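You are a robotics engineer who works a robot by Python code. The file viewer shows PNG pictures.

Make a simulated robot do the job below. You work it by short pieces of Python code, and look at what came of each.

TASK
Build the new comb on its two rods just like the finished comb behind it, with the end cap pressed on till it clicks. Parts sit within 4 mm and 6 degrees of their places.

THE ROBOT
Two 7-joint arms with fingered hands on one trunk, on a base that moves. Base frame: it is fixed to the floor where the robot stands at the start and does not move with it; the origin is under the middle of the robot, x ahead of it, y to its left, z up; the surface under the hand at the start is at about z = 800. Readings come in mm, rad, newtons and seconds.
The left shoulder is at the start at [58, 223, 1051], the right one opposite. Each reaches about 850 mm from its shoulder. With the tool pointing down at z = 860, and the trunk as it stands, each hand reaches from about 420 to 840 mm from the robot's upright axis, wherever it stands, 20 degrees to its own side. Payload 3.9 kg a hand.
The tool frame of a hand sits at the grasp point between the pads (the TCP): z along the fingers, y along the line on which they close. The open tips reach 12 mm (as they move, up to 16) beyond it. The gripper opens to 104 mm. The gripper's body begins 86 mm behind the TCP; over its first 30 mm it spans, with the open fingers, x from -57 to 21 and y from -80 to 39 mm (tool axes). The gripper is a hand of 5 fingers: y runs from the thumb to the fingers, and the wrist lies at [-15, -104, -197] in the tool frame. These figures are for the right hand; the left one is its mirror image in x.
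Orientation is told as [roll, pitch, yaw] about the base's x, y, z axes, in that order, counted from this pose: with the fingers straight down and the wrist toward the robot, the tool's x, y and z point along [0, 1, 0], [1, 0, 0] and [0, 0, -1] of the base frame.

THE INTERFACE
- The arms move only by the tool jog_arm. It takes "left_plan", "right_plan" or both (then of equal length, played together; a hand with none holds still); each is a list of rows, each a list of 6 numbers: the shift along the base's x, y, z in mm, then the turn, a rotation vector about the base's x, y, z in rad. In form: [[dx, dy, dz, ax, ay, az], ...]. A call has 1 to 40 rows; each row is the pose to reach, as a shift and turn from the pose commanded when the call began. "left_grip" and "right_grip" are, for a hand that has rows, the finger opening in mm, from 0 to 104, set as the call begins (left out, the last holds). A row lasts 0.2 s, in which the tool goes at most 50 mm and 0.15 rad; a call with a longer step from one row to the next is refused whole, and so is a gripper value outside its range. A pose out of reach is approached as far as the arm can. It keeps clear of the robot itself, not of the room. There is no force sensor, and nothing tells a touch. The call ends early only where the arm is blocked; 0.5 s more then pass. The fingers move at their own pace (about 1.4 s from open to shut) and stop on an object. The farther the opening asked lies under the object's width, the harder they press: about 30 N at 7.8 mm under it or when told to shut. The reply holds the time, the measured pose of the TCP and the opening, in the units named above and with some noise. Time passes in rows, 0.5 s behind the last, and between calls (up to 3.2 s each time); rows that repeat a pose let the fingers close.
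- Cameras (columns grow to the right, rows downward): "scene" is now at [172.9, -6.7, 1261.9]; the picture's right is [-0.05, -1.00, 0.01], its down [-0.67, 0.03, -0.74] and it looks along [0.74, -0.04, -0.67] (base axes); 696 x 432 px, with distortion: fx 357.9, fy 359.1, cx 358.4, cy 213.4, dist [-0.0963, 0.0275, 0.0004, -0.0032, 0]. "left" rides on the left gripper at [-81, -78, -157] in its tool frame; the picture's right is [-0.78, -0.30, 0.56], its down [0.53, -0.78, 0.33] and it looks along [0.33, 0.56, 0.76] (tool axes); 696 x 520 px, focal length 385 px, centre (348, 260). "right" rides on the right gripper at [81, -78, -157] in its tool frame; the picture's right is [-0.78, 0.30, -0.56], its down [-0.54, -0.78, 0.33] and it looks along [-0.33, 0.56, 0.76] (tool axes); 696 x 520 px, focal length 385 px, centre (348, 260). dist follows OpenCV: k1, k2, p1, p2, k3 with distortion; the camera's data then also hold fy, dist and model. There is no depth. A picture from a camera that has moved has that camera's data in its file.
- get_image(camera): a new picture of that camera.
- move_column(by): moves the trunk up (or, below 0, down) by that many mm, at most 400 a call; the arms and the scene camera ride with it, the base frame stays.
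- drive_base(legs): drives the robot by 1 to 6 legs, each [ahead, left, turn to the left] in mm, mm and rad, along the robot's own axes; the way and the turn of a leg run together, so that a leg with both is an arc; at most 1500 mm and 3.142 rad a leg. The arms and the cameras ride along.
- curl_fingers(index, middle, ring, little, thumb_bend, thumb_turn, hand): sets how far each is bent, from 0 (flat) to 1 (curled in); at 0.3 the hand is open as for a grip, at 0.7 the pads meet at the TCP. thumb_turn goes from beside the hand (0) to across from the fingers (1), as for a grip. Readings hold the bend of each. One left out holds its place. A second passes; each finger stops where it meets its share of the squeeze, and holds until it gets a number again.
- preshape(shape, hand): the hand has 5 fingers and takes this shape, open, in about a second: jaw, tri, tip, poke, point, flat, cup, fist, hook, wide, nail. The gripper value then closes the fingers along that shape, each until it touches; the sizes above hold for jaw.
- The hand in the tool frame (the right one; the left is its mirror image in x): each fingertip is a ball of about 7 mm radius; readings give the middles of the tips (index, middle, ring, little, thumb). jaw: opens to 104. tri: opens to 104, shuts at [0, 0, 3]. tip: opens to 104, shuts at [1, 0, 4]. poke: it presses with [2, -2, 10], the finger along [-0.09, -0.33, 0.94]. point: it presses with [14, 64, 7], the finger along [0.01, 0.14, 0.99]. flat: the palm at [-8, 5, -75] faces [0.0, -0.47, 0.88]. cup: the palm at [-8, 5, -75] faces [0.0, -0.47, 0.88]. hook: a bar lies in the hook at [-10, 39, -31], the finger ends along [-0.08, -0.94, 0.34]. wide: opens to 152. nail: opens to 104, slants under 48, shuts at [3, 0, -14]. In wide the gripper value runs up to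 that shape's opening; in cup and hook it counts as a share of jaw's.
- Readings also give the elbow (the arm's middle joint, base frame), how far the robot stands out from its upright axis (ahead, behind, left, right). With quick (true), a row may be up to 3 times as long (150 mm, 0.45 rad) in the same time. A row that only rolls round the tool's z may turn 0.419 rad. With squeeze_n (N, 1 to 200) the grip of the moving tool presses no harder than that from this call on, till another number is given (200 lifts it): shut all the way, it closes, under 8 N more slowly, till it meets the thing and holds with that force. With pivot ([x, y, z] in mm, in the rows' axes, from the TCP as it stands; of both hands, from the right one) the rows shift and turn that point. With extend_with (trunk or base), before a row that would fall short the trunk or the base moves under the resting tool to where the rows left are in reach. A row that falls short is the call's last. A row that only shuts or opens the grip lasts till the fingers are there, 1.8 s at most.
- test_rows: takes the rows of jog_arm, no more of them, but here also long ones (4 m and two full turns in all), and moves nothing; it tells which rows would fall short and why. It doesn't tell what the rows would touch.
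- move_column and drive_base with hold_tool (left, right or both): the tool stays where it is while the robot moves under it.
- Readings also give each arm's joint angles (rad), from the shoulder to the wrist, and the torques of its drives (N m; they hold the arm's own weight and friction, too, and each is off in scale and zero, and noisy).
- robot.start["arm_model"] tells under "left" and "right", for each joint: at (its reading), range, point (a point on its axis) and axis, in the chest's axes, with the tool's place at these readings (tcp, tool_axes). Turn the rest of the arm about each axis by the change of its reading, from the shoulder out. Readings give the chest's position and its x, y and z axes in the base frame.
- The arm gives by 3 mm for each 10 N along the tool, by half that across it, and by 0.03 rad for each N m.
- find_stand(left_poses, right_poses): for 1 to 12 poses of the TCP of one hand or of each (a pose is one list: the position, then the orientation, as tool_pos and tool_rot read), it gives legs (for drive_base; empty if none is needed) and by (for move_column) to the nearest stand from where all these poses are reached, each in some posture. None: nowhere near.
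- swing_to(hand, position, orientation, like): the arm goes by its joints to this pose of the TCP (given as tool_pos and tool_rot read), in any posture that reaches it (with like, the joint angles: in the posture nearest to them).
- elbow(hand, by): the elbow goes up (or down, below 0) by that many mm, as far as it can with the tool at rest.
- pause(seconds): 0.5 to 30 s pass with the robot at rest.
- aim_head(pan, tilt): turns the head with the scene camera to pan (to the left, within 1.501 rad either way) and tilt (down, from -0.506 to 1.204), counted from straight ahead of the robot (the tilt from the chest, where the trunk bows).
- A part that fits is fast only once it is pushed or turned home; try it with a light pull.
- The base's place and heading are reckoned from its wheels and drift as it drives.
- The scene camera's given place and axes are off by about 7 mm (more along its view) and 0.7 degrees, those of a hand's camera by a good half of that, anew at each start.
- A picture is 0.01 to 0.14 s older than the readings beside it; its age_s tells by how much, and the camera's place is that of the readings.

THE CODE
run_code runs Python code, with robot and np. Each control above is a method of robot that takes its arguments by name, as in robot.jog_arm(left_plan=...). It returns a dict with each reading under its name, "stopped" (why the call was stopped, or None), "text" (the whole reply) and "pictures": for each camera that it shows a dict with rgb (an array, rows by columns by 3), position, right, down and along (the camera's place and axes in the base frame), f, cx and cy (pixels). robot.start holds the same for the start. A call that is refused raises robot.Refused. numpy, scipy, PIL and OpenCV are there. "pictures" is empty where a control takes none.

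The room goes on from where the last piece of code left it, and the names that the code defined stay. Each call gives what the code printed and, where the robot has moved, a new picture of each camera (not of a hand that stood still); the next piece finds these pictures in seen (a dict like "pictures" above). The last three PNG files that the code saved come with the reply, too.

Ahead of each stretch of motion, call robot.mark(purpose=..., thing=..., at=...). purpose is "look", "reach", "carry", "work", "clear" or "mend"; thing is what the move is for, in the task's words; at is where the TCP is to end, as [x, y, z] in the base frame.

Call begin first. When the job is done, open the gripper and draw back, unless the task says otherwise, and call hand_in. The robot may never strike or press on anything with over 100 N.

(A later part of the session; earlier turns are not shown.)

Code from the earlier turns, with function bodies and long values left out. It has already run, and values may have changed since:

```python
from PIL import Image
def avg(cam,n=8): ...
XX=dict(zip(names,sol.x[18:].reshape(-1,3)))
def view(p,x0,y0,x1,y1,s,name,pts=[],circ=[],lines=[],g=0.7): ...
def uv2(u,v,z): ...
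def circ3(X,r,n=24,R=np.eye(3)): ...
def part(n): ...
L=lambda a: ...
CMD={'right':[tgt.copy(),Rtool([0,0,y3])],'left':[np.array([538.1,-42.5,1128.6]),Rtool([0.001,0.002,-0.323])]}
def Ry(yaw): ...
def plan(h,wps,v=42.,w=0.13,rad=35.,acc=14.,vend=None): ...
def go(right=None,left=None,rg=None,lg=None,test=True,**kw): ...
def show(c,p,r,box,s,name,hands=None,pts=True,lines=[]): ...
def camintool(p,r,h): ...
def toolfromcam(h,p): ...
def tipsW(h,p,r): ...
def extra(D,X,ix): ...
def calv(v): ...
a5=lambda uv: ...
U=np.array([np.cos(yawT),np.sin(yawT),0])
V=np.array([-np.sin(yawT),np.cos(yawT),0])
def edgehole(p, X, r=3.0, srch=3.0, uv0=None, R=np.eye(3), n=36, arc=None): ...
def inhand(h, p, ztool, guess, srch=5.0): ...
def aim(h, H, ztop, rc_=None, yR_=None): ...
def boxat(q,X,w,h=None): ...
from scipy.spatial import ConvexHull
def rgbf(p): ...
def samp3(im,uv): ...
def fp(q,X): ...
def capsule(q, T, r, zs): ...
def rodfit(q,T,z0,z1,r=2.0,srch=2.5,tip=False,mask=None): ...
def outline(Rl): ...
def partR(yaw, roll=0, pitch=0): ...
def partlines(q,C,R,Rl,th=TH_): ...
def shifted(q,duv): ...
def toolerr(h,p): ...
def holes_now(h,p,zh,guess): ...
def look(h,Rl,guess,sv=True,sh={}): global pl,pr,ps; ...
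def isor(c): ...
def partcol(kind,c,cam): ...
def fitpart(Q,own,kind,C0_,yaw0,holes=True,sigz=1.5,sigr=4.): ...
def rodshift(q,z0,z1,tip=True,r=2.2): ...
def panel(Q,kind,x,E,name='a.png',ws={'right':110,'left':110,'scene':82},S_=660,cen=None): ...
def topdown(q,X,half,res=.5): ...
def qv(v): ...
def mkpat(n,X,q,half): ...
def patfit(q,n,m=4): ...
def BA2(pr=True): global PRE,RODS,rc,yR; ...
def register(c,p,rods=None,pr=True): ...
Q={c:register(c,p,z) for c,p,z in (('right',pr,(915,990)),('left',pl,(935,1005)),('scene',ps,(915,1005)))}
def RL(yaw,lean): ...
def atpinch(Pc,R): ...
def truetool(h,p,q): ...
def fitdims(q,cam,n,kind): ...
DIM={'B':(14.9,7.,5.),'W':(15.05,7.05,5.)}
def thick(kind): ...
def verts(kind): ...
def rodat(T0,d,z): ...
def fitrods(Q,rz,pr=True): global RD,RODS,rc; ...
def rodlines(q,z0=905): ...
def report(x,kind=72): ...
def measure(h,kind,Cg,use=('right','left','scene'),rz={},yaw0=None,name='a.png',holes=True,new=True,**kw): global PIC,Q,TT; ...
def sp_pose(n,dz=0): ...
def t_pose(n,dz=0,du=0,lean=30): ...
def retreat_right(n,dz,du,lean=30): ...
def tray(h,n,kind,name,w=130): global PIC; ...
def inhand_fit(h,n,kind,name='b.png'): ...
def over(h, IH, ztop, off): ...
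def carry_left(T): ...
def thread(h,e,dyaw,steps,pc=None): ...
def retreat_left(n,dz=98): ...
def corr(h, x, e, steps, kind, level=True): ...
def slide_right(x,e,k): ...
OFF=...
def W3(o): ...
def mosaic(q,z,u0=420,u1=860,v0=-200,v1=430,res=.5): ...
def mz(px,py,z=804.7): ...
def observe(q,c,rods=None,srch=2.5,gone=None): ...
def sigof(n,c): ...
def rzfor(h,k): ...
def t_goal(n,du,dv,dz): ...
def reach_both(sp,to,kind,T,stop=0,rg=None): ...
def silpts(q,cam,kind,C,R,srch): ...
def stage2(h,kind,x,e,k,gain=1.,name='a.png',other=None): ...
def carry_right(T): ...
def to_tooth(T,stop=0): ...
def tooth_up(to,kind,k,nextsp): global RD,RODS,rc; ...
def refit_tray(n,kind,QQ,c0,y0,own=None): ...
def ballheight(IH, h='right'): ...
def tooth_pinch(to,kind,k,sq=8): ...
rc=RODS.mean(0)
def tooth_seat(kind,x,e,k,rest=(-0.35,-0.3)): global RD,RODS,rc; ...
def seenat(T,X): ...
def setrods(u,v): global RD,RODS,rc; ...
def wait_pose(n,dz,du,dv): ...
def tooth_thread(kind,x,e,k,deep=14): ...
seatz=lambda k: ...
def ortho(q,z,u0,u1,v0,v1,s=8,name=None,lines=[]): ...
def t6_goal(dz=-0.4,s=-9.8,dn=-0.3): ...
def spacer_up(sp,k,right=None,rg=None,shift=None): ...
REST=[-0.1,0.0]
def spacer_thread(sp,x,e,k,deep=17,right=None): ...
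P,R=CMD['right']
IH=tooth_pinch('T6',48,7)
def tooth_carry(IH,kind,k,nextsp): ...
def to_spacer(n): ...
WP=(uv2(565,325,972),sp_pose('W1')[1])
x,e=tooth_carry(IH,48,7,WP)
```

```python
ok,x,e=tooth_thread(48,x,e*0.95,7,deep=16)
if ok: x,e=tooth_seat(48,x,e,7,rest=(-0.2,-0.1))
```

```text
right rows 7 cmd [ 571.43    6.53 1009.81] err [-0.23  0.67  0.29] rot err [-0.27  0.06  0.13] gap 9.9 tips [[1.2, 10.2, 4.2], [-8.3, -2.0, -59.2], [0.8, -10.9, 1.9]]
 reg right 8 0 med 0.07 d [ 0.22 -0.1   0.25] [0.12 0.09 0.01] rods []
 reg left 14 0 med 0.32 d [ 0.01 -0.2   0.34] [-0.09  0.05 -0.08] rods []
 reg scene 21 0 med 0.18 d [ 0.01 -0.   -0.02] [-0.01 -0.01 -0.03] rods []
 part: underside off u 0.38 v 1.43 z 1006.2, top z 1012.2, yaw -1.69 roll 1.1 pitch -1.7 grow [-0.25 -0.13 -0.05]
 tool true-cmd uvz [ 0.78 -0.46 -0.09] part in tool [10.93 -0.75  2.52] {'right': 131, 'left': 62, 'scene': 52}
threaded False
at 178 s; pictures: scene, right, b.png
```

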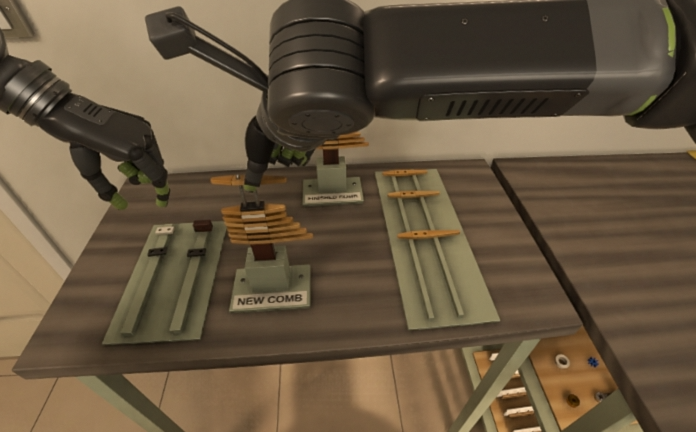

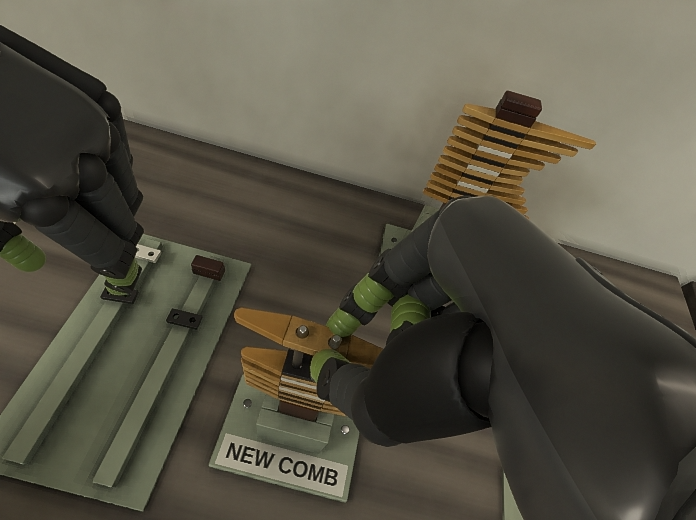

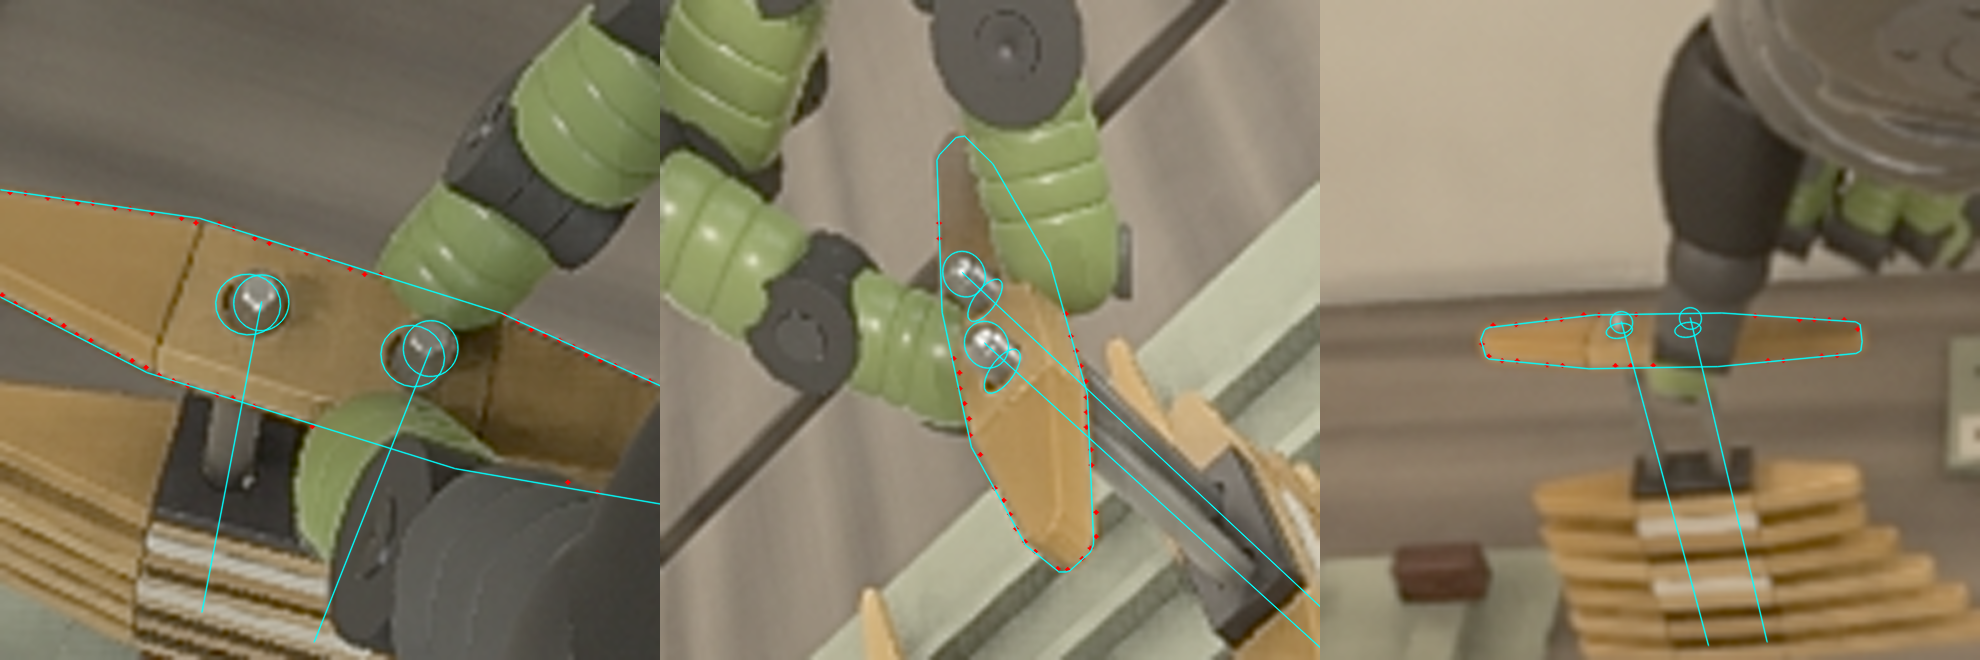

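```python
x,e=tooth_seat(48,x,e*0.8,7,rest=(-0.35,-0.2))
```

```text
right rows 5 cmd [571.22   5.21 973.41] err [ 0.78 -1.71  1.59] rot err [-0.08 -0.08  0.13] gap 9.1 tips [[2.0, 9.0, 4.9], [-8.5, -1.8, -58.3], [0.4, -12.0, 3.5]]
right rows 1 cmd [571.22   5.21 973.41] err [ 0.78 -1.71 -0.61] rot err [-0.36  0.15  0.07] gap 16.9 tips [[-0.1, 17.4, 3.3], [-8.9, -2.9, -47.6], [-0.3, -17.2, 2.6]]
 reg right 12 0 med 0.18 d [ 0.38 -0.5   1.67] [ 0.1  -0.05  0.01] rods []
 reg left 14 0 med 0.23 d [-0.07 -0.16  0.21] [-0.09  0.05 -0.09] rods []
 reg scene 21 0 med 0.17 d [ 0.02 -0.03 -0.05] [-0.   -0.02 -0.03] rods []
 part: underside off u 0.18 v 1.08 z 969.6, top z 975.6, yaw 0.52 roll 0.6 pitch -0.0 grow [-0.15  0.12  0.04]
 tool true-cmd uvz [ 2.05 -0.68 -0.94] part in tool [12.38 -2.39  2.5 ] {'right': 100, 'left': 53, 'scene': 19}
at 181 s; pictures: scene, right, c.png
```

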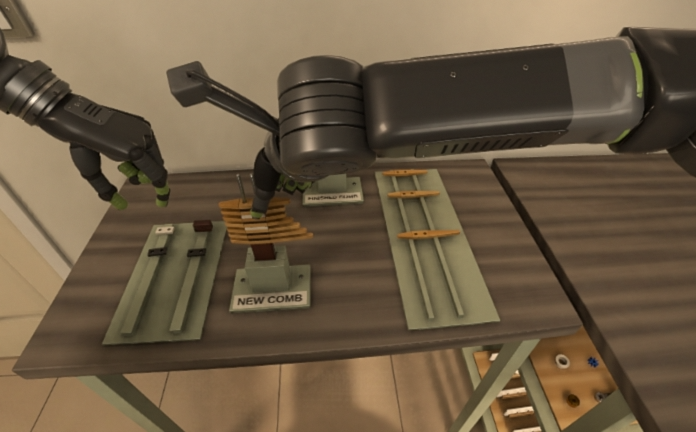

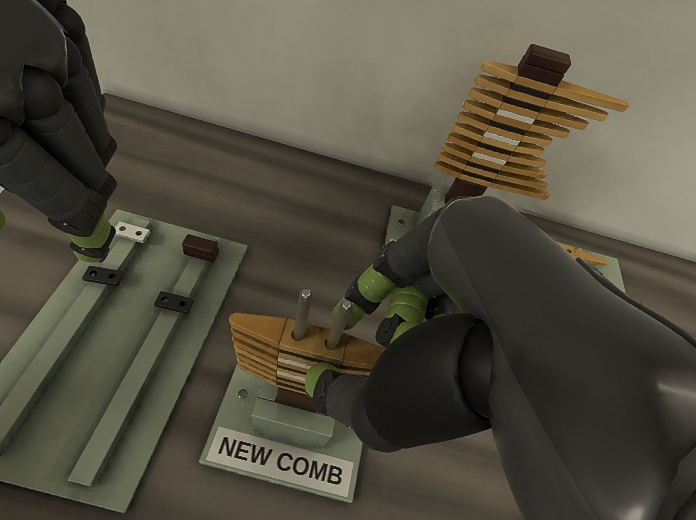

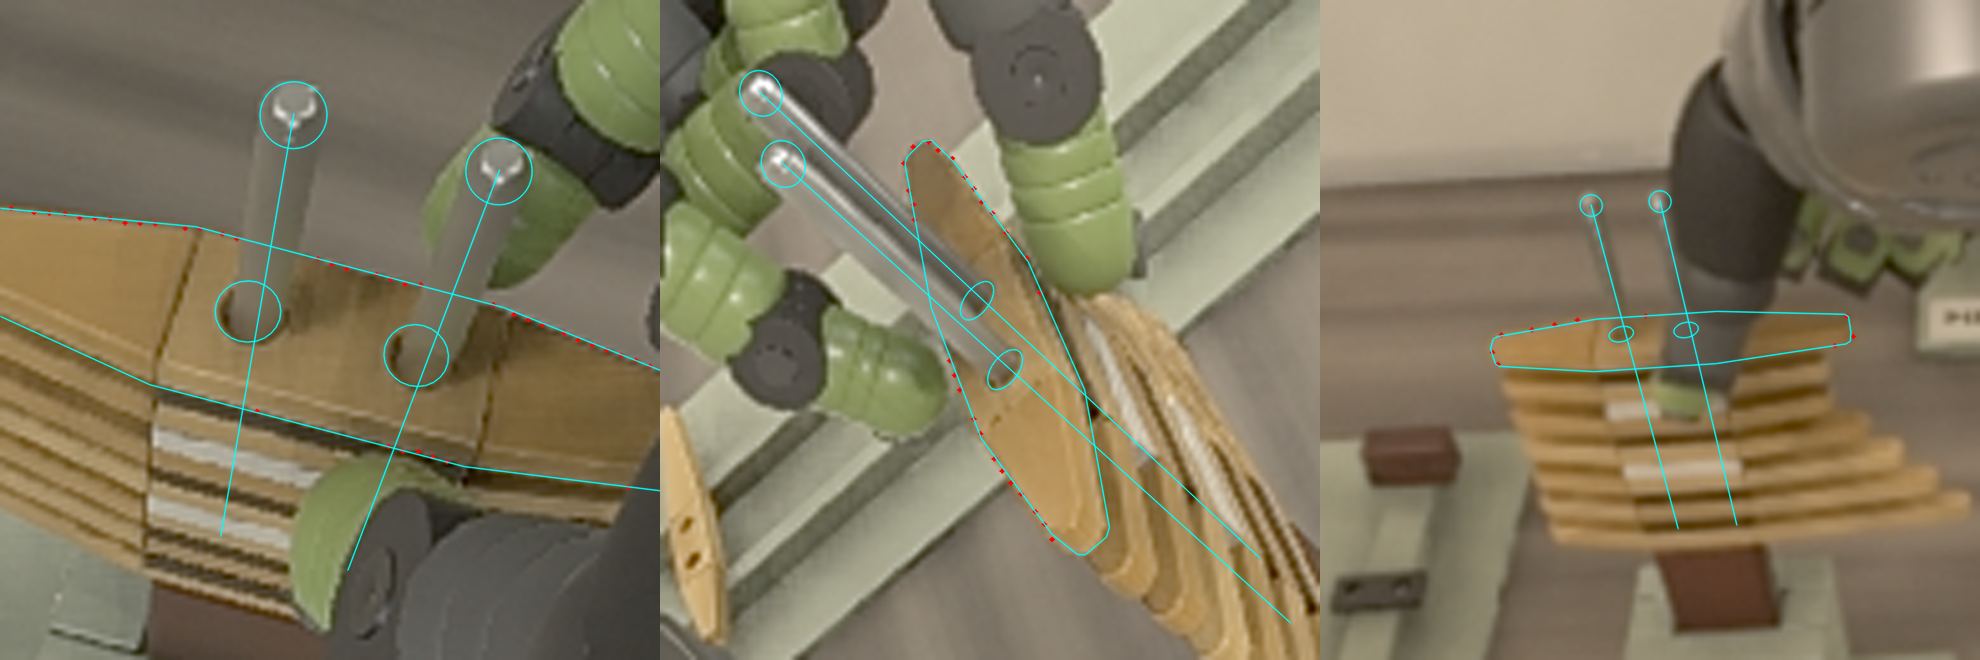

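```python
ims=[]
for c in ('left','right'):
    qq=Q[c];row=[]
    for n in ('W1','B1','B4'):
        c0,y0=part(n);uv=fp(qq,c0+verts('B')@partR(y0).T);hv=ConvexHull(uv).vertices
        row.append(view(qq,*boxat(qq,c0,70),6,None,lines=[uv[np.r_[hv,hv[0]]]]+[fp(qq,np.vstack([circ3(XX[n+s],3)]*2)[:25]) for s in 'ab']))
    ims.append(np.hstack(row))
Image.fromarray(np.vstack(ims)).save('a.png')
print(DIM)
C0=uv2(667,303,828);CF=uv2(781,70.6,1018)
Image.fromarray(np.hstack([view(Q['right'],*boxat(Q['right'],C0,60),10,None,g=.55),view(Q['scene'],*boxat(Q['scene'],C0,40),15,None,g=.55)])).save('b.png')
Image.fromarray(np.hstack([view(Q['right'],*boxat(Q['right'],CF,100),6,None,g=.55),view(Q['left'],*boxat(Q['left'],CF,100),6,None,g=.55)])).save('c.png')
```

```text
{'B': (14.9, 7.0, 5.0), 'W': (15.05, 7.05, 5.0)}
at 181 s; pictures: a.png, b.png, c.png
```

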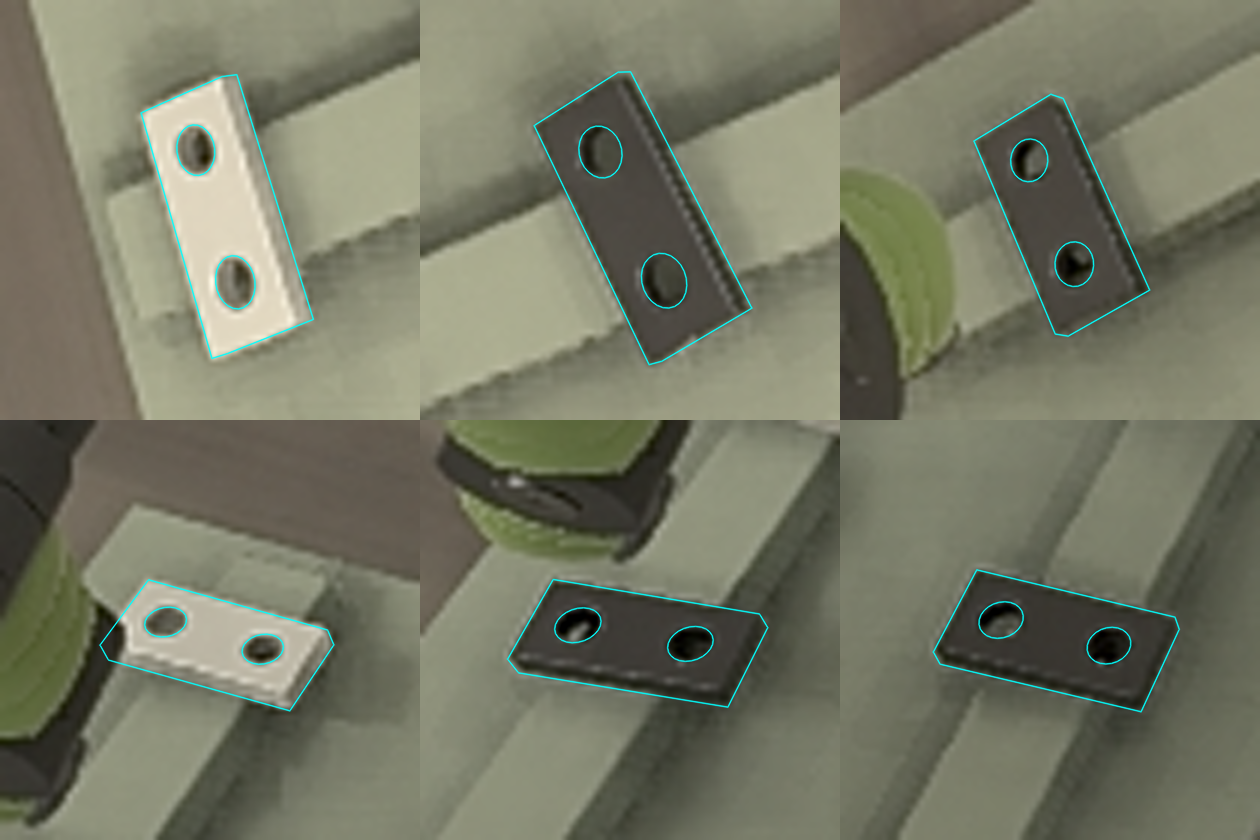

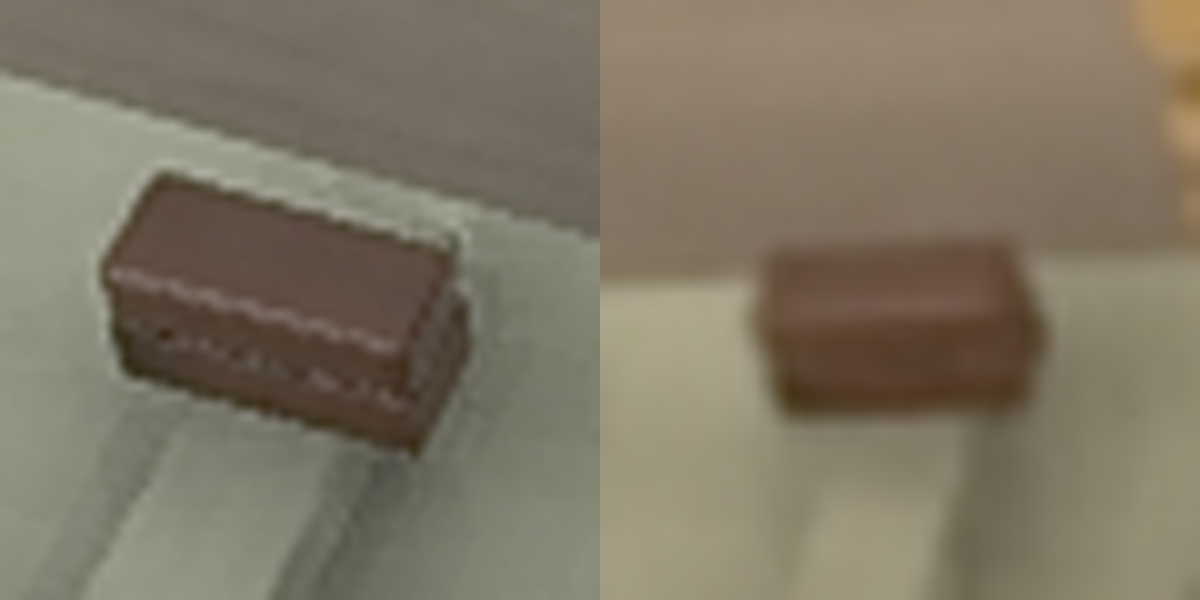

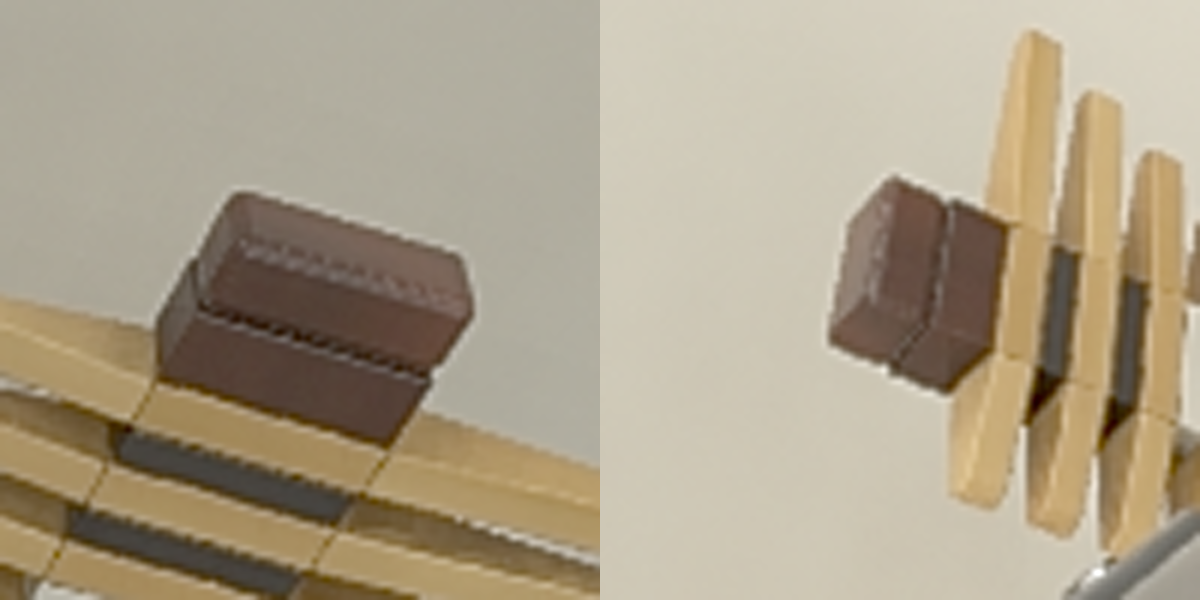

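```python
qq=Q['left'];Pt,Rt=TT
ln=[]
for yy in (30,40,50,60):
  for xx in (0,-30):
    ln.append(fp(qq,np.array([Pt+Rt@np.array([xx,yy,z]) for z in np.linspace(-140,0,15)])))
view(qq,0,0,400,260,4,'a.png',lines=ln[0::2],pts=[fp(qq,Pt+Rt@np.array([0,50,z]))[0] for z in (0,-30,-60,-90,-120)])
ln=[fp(qr_,np.array([uv2(u,v,800) for v in np.linspace(-150,150,20)])) for qr_ in [Q['right']] for u in (840,850,860)]
im1=view(Q['right'],90,60,696,300,2,None,lines=ln)
ln=[fp(Q['scene'],np.array([uv2(u,v,800) for v in np.linspace(-300,500,30)])) for u in (840,860)]
im2=view(Q['scene'],90,100,696,240,2,None,lines=ln)
Image.fromarray(np.vstack([im1,im2])).save('b.png')
```

```text
at 181 s; pictures: a.png, b.png
```

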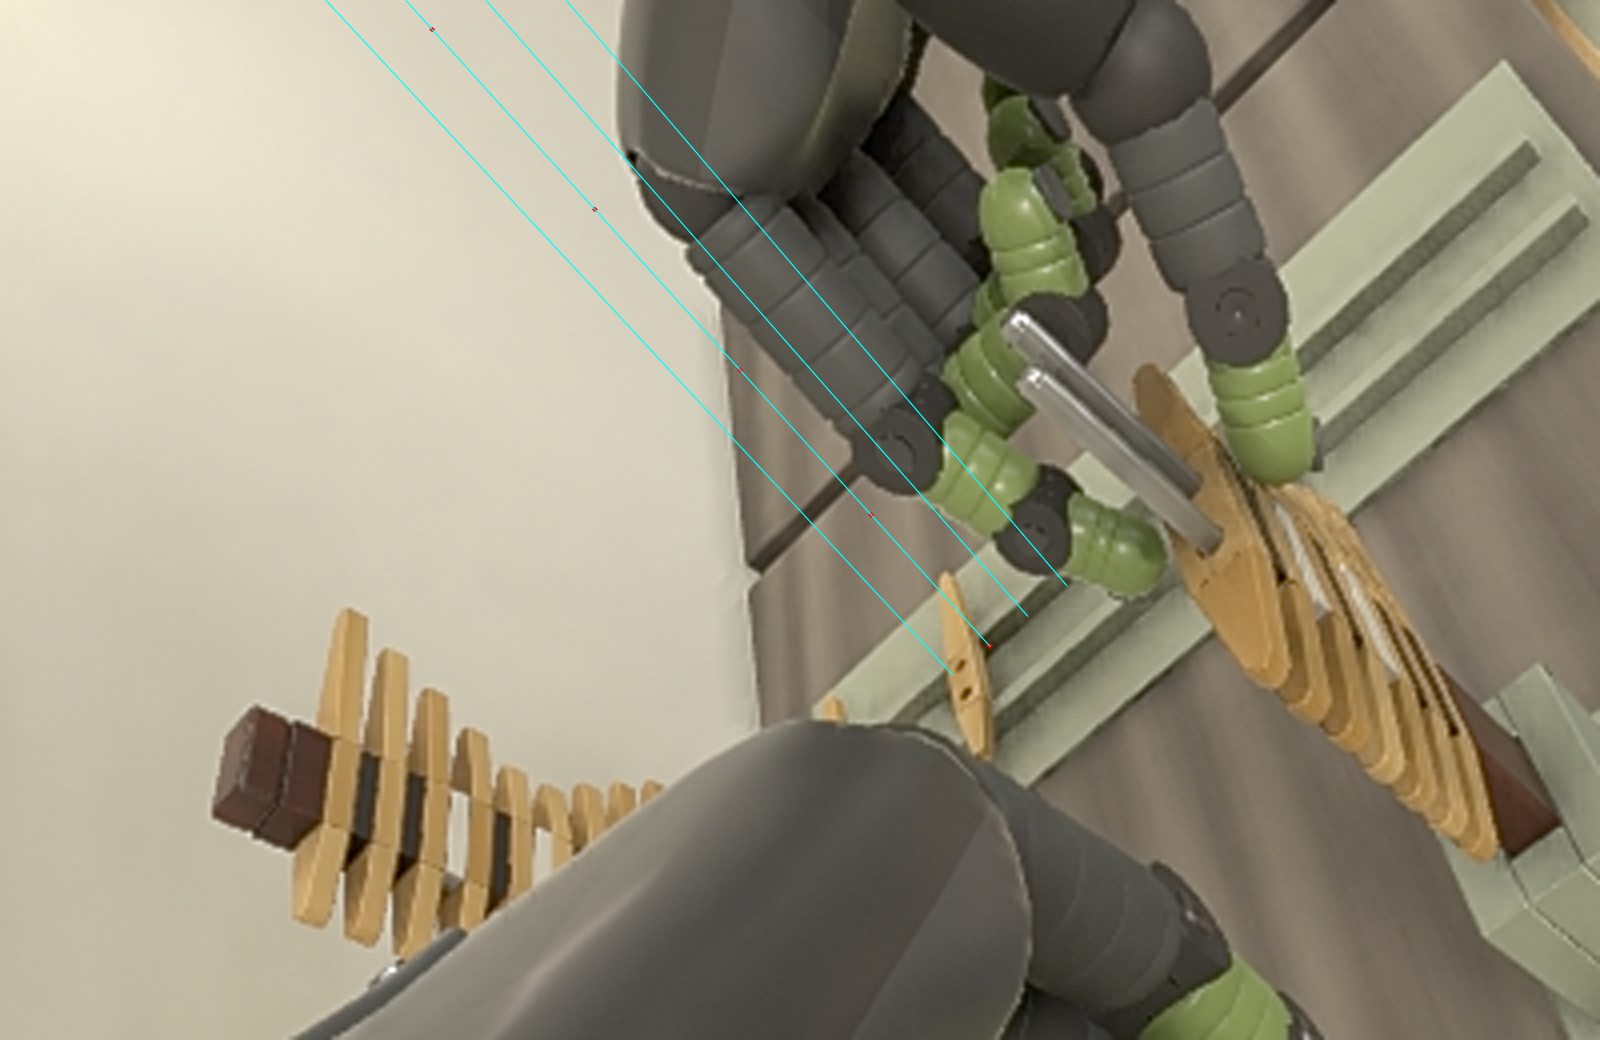

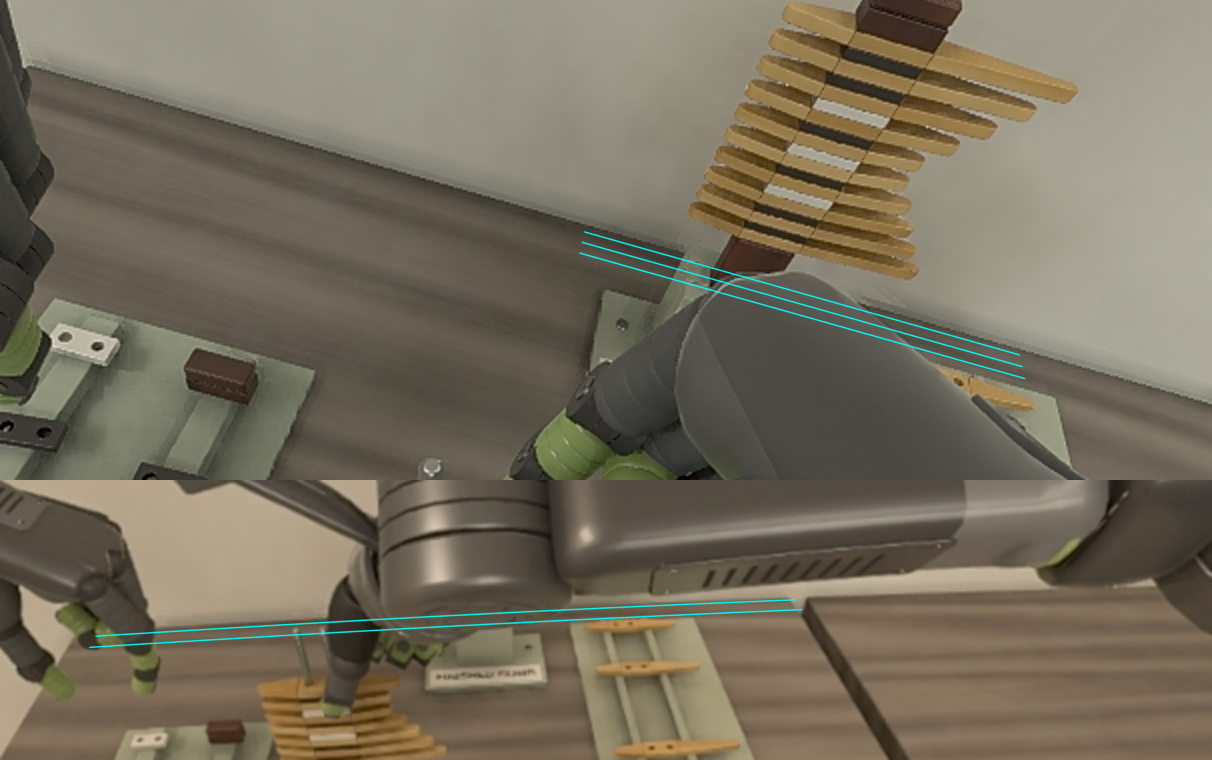

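```python
OFF['rt']=np.array([-1.0,0.0,0.0]);OFF['lt']=np.array([-0.1,-1.6,-0.3])
TG=t_goal('T9',0,0,-0.7)
etl,etr=reach_both('W1','T9',56,TG)
```

```text
right rows 16 cmd [ 746.01 -300.22  820.91] err [0.79 0.12 0.39] rot err [-0.27 -0.04  0.01] gap 16.8 tips [[-0.1, 17.4, 3.3], [-8.9, -2.9, -47.6], [0.5, -17.9, 2.9]]
left rows 16 cmd [746.66 174.12 822.2 ] err [-0.66 -0.32 -2.1 ] rot err [-0.3  -0.21 -0.03] gap 39.2 tips [[0.5, 26.8, 4.8], [8.9, -3.6, -47.9], [0.3, -26.5, 2.8]]
 reg left 9 0 med 0.25 d [-0.22 -1.18 -0.94] [ 0.1   0.05 -0.09] rods []
  left tool true-cmd uvz [ 0.   -0.12 -1.15] part mid in tool [-0.2   1.03  2.36]
 reg right 3 0 med 0.71 d [-0.86  0.72  0.13] [-0.05 -0.02  0.12] rods []
  right tool true-cmd uvz [-0.62  0.08  1.07] part mid in tool [ 0.08 -0.78  3.6 ]
at 185 s; pictures: scene, right, left, c.png
```

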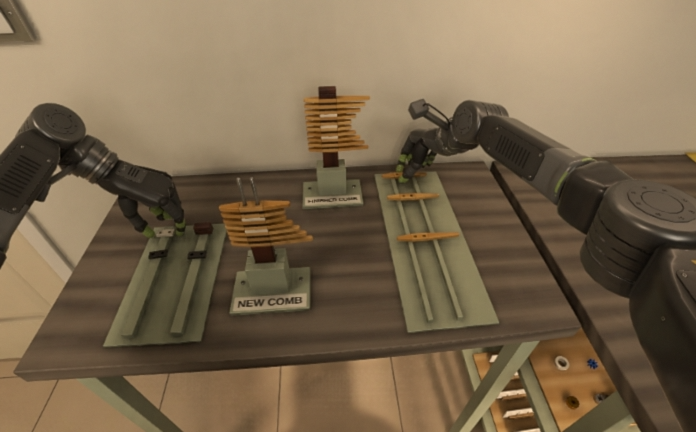

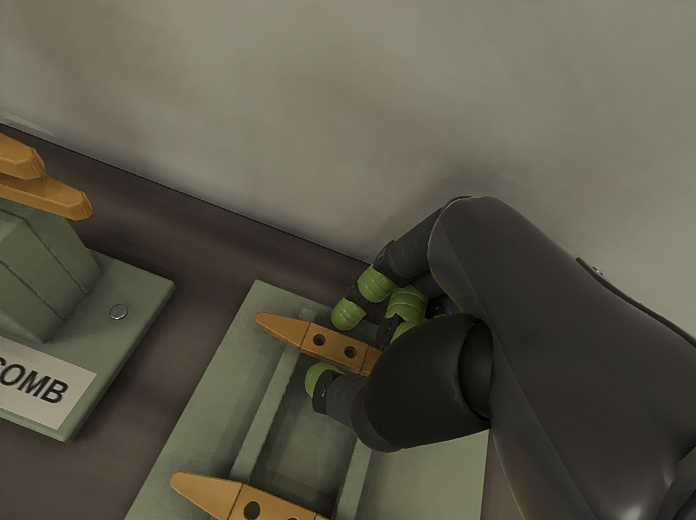

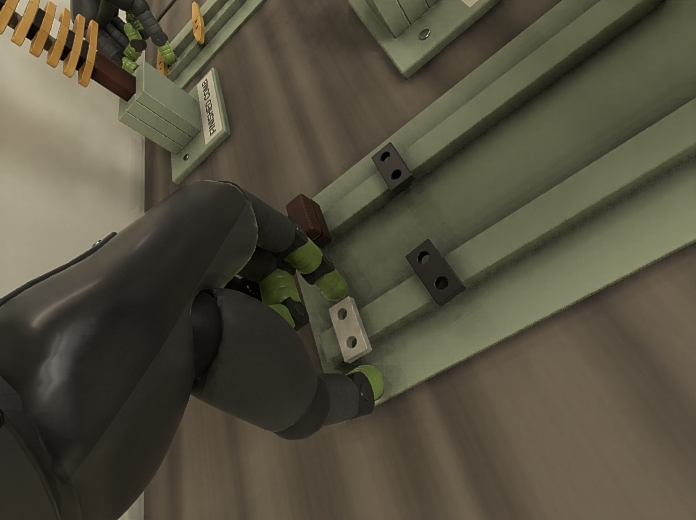

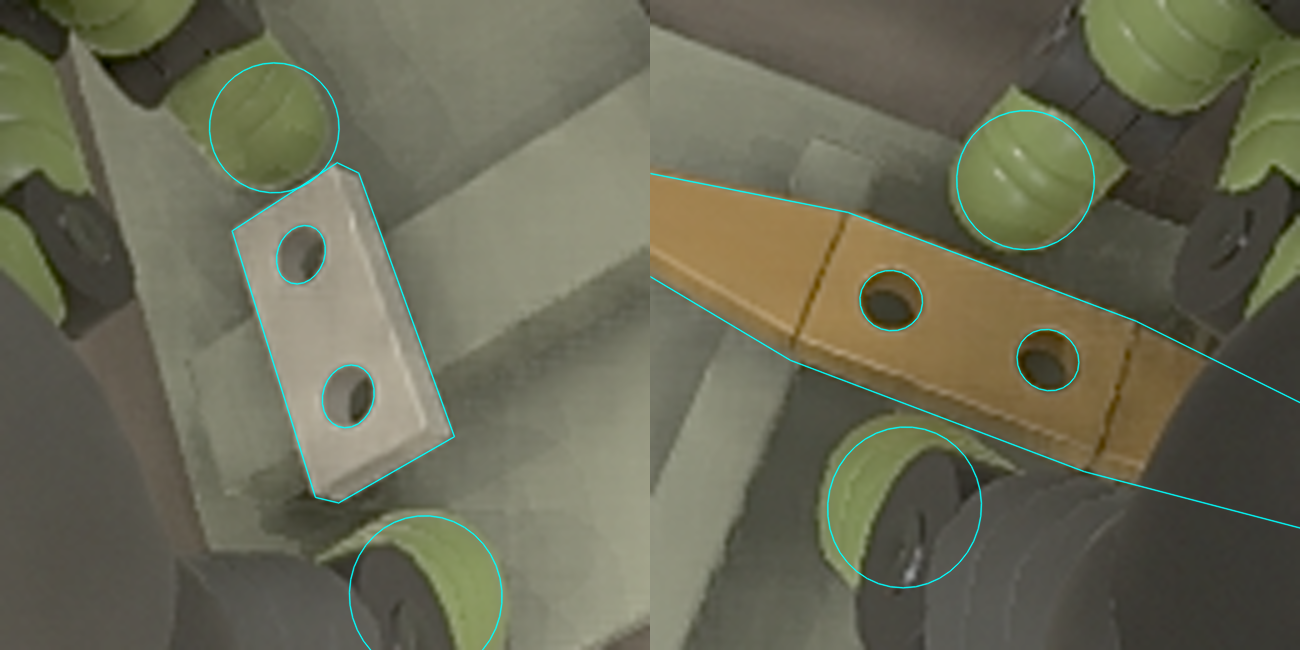

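```python
QC=[Q['right'],Q['scene'],register('left',avg('left',3))];QF=[Q['right'],Q['left'],Q['scene']]
P,R=CMD['right'];REST=[-0.2,0.0]
x,e=spacer_up('W1',7,right=[(P+[0,0,-0.6],R)],shift=-0.6*V)
etr,i2,qr=tray('right','T9',56,None)
```

```text
reg left 8 0 med 0.26 d [-0.13 -1.13 -0.74] [ 0.11  0.02 -0.09] rods []
left rows 1 cmd [746.49 173.54 822.2 ] err [-0.09 -1.24 -2.  ] rot err [-0.26 -0.28  0.08] gap 26.5 tips [[0.0, 20.9, 4.0], [9.7, -3.0, -49.4], [0.1, -19.7, 3.0]]
 reg left 7 0 med 0.26 d [-0.91  0.16  0.23] [-0.11 -0.03 -0.02] rods []
 in hand [-0.5   0.92 -0.14] moved [-0.44 -1.22 -0.02] yaw -1.4 roll,pitch [-0.98 -0.16]
right rows 12 cmd [ 746.01 -300.22  820.31] err [ 1.09 -1.48  0.49] rot err [-0.17  0.11  0.07] gap 16.8 tips [[-0.1, 17.4, 3.3], [-8.9, -2.9, -47.6], [0.5, -17.9, 2.9]]
left rows 12 cmd [ 576.2    16.81 1026.16] err [-0.5  -1.11 -0.96] rot err [-0.16 -0.11 -0.09] gap 26.2 tips [[0.0, 20.9, 4.0], [9.6, -3.0, -59.4], [0.1, -19.7, 3.0]]
 reg left 9 0 med 0.28 d [ 0.25 -0.27  0.87] [ 0.05  0.08 -0.04] rods []
 reg scene 18 0 med 0.29 d [-0.01  0.01 -0.09] [ 0.   -0.   -0.02] rods []
 part: underside off u 1.29 v -0.34 z 1021.0, top z 1026.0, yaw 2.36 roll -3.4 pitch -1.3 grow [-0.15 -0.2 ]
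 tool true-cmd uvz [ 0.28 -1.34 -0.71] part in tool [-0.18  0.85 -0.55] {'left': 65, 'scene': 15}
 reg right 3 0 med 0.45 d [-0.23  1.61  0.1 ] [-0.06  0.01  0.07] rods []
  right tool true-cmd uvz [-0.14 -0.67 -0.65] part mid in tool [ 1.74 -1.26  1.8 ]
at 189 s; pictures: scene, left, a.png
```

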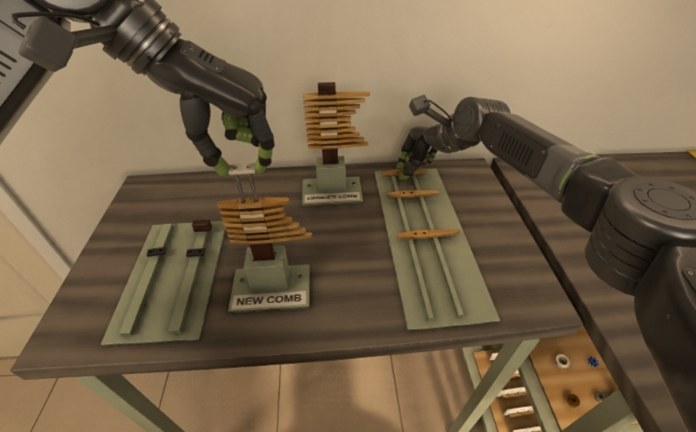

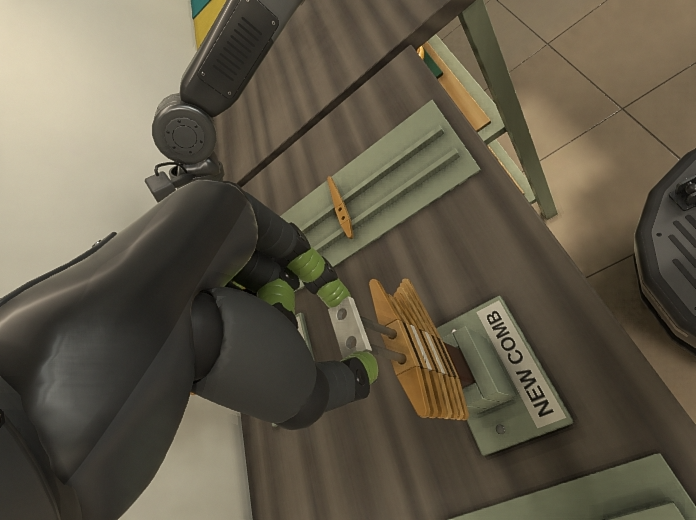

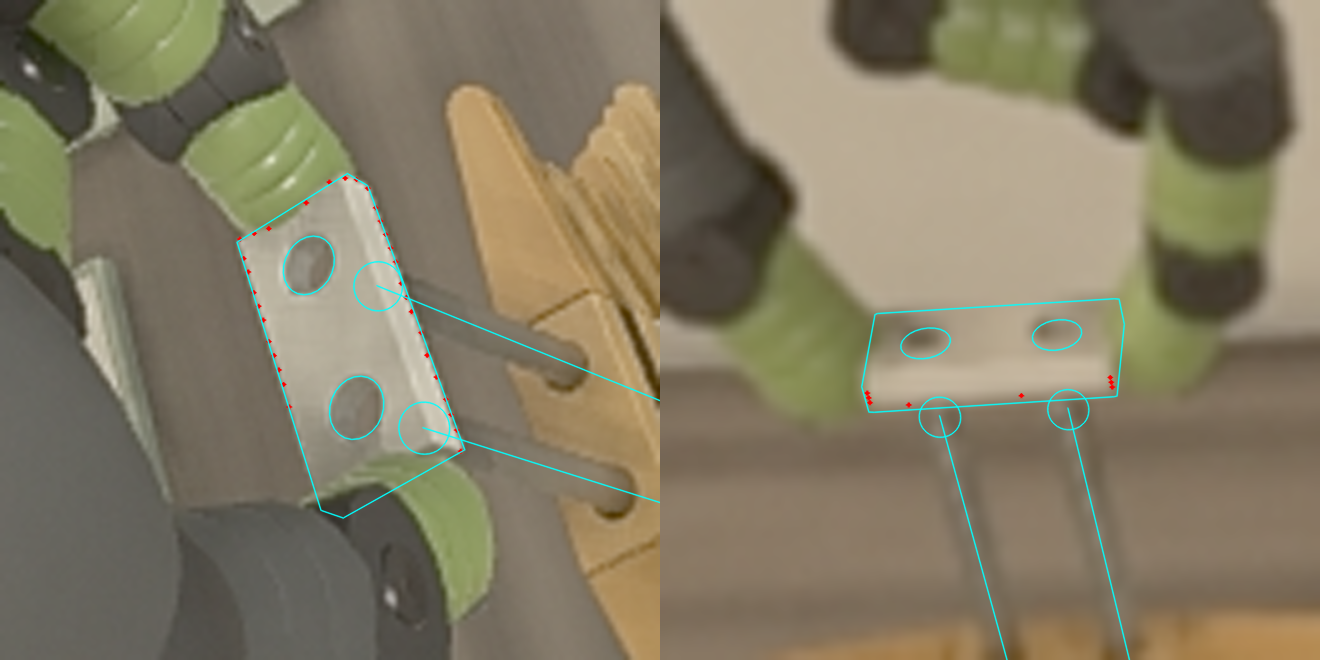

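```python
x,e=measure('left','W',x[:3],use=('left','scene'),rz={'left':(981,1003),'scene':(983,1008)},sigr=2,new=False)
P,R=CMD['right']
if np.linalg.norm(e)<1.7:
    ok=spacer_thread('W1',x,e*1.05,7,deep=17.5,right=[(P+[0,0,0.5],R)])
    etr,i2,qr=tray('right','T9',56,None)
```

```text
reg left 9 0 med 0.28 d [ 0.25 -0.27  0.87] [ 0.05  0.08 -0.04] rods []
 reg scene 18 0 med 0.29 d [-0.01  0.01 -0.09] [ 0.   -0.   -0.02] rods []
 rods moved u -0.19 v 0.06 {'left': [0.2, -0.0, 0.0, -0.1], 'scene': [-0.1, 0.1, -0.1, 0.1]}
 part: underside off u 1.28 v -0.34 z 1021.1, top z 1026.1, yaw 2.35 roll -4.0 pitch -1.5 grow [-0.18 -0.25]
 tool true-cmd uvz [ 0.28 -1.34 -0.71] part in tool [-0.23  0.82 -0.62] {'left': 60, 'scene': 17}
right rows 7 cmd [ 746.01 -300.22  820.81] err [ 0.89 -1.18  0.49] rot err [-0.17  0.11  0.07] gap 16.8 tips [[-0.1, 17.4, 3.3], [-8.9, -2.9, -47.6], [0.5, -17.9, 2.9]]
left rows 7 cmd [ 575.45   17.29 1008.66] err [-1.95 -1.59 -1.66] rot err [-0.28 -0.07 -0.09] gap 25.0 tips [[-0.3, 18.1, 3.4], [9.6, -3.0, -59.4], [0.2, -18.2, 1.7]]
 reg left 8 0 med 0.22 d [ 0.19 -0.3   0.8 ] [0.02 0.04 0.01] rods []
 reg scene 18 0 med 0.23 d [-0.01  0.01 -0.1 ] [ 0.   -0.   -0.02] rods []
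 part: underside off u -0.98 v 0.26 z 1003.4, top z 1008.4, yaw -0.20 roll 0.4 pitch -1.5 grow [-0.04 -0.04]
 tool true-cmd uvz [-0.81 -1.4  -0.99] part in tool [-0.12  0.41 -0.76] {'left': 45, 'scene': 22}
threaded True
 reg right 3 0 med 0.44 d [-0.27  1.51  0.05] [-0.07  0.01  0.07] rods []
  right tool true-cmd uvz [-0.4  -0.36 -0.57] part mid in tool [ 1.22 -1.    2.2 ]
at 191 s; pictures: scene, left, a.png, b.png
```

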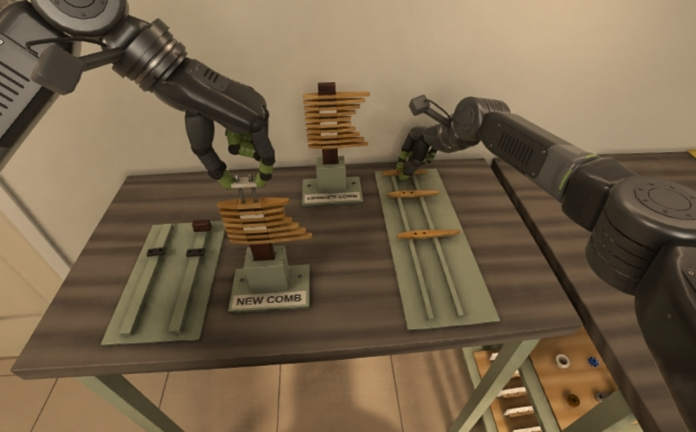

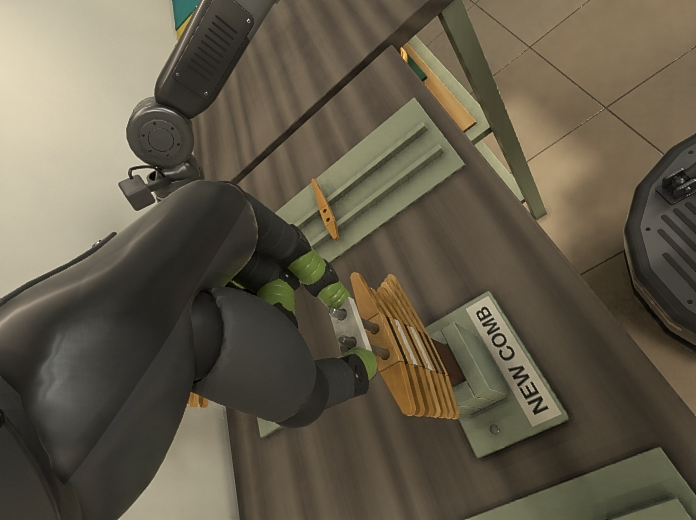

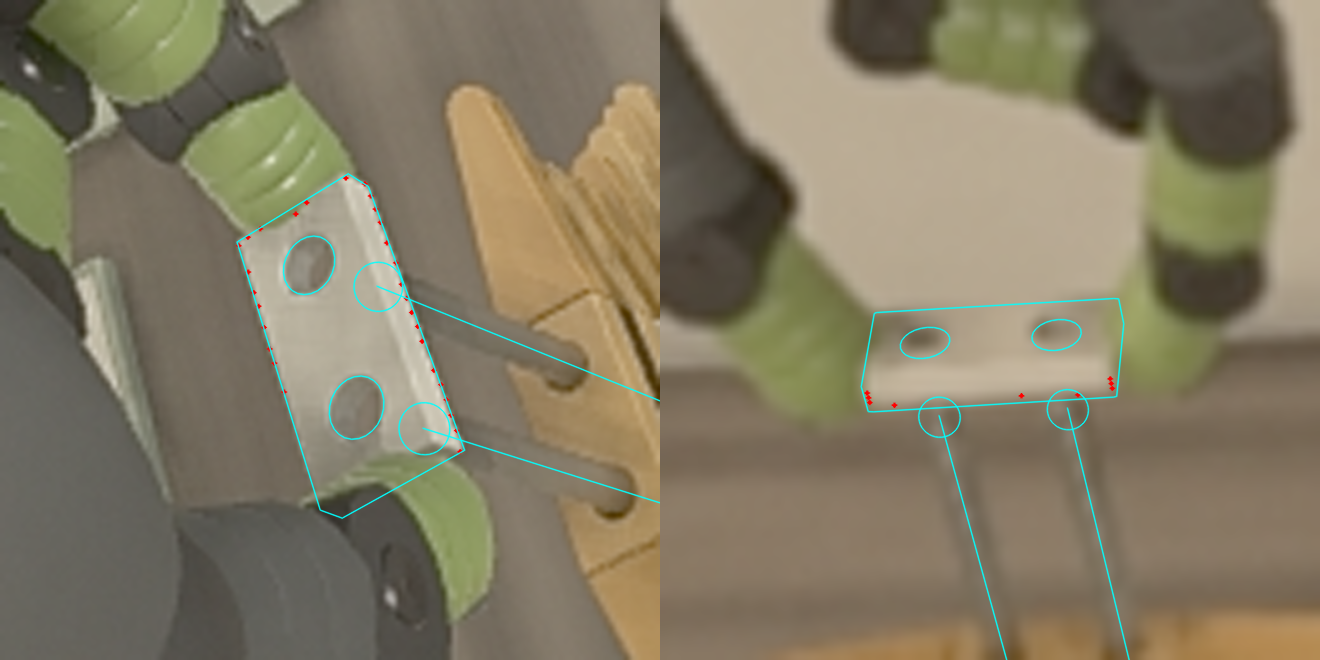

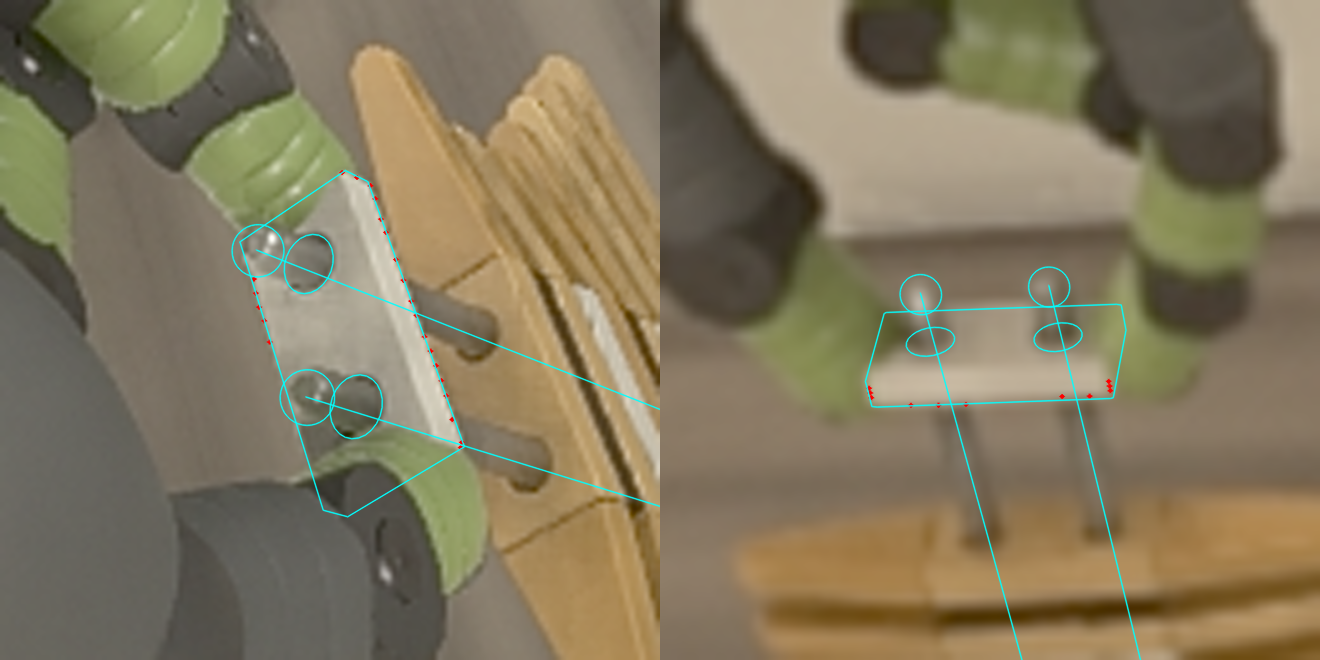

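```python
IH=tooth_pinch('T9',56,8)
for n,dz,du,dv in (('B4',150,-45,20),('B1',150,-55,-45)):
    T=wait_pose(n,dz,du,dv);print(n,T[0]@U,T[0]@V,T[0][2])
```

```text
right rows 1 cmd [ 746.01 -300.22  820.81] err [ 0.99 -1.18  0.49] rot err [-0.17  0.11  0.07] gap 8.9 tips [[1.2, 11.2, 3.5], [-8.5, -3.3, -54.7], [-0.1, -11.2, 3.5]]
left rows 1 cmd [ 575.45   17.29 1008.66] err [-2.05 -1.69 -1.66] rot err [-0.17 -0.1  -0.09] gap 37.9 tips [[0.9, 26.1, 4.0], [9.0, -2.7, -47.6], [0.0, -27.4, 3.2]]
 reg right 1 0 med 0.06 d [-0.05  0.35 -0.03] [-0.06 -0.01 -0.01] rods []
 in hand [2.6  0.46 0.24] moved [ 2.5   0.68 -0.03] yaw 1.27 roll,pitch [-1.67 -0.36]
ballheight -3.3226149796316906
B4 565.1332954271472 325.208190451085 971.902162445014
B1 561.9025393856951 328.0986845445944 971.9115181720956
at 193 s; pictures: scene, right, left, b.png, c.png
```

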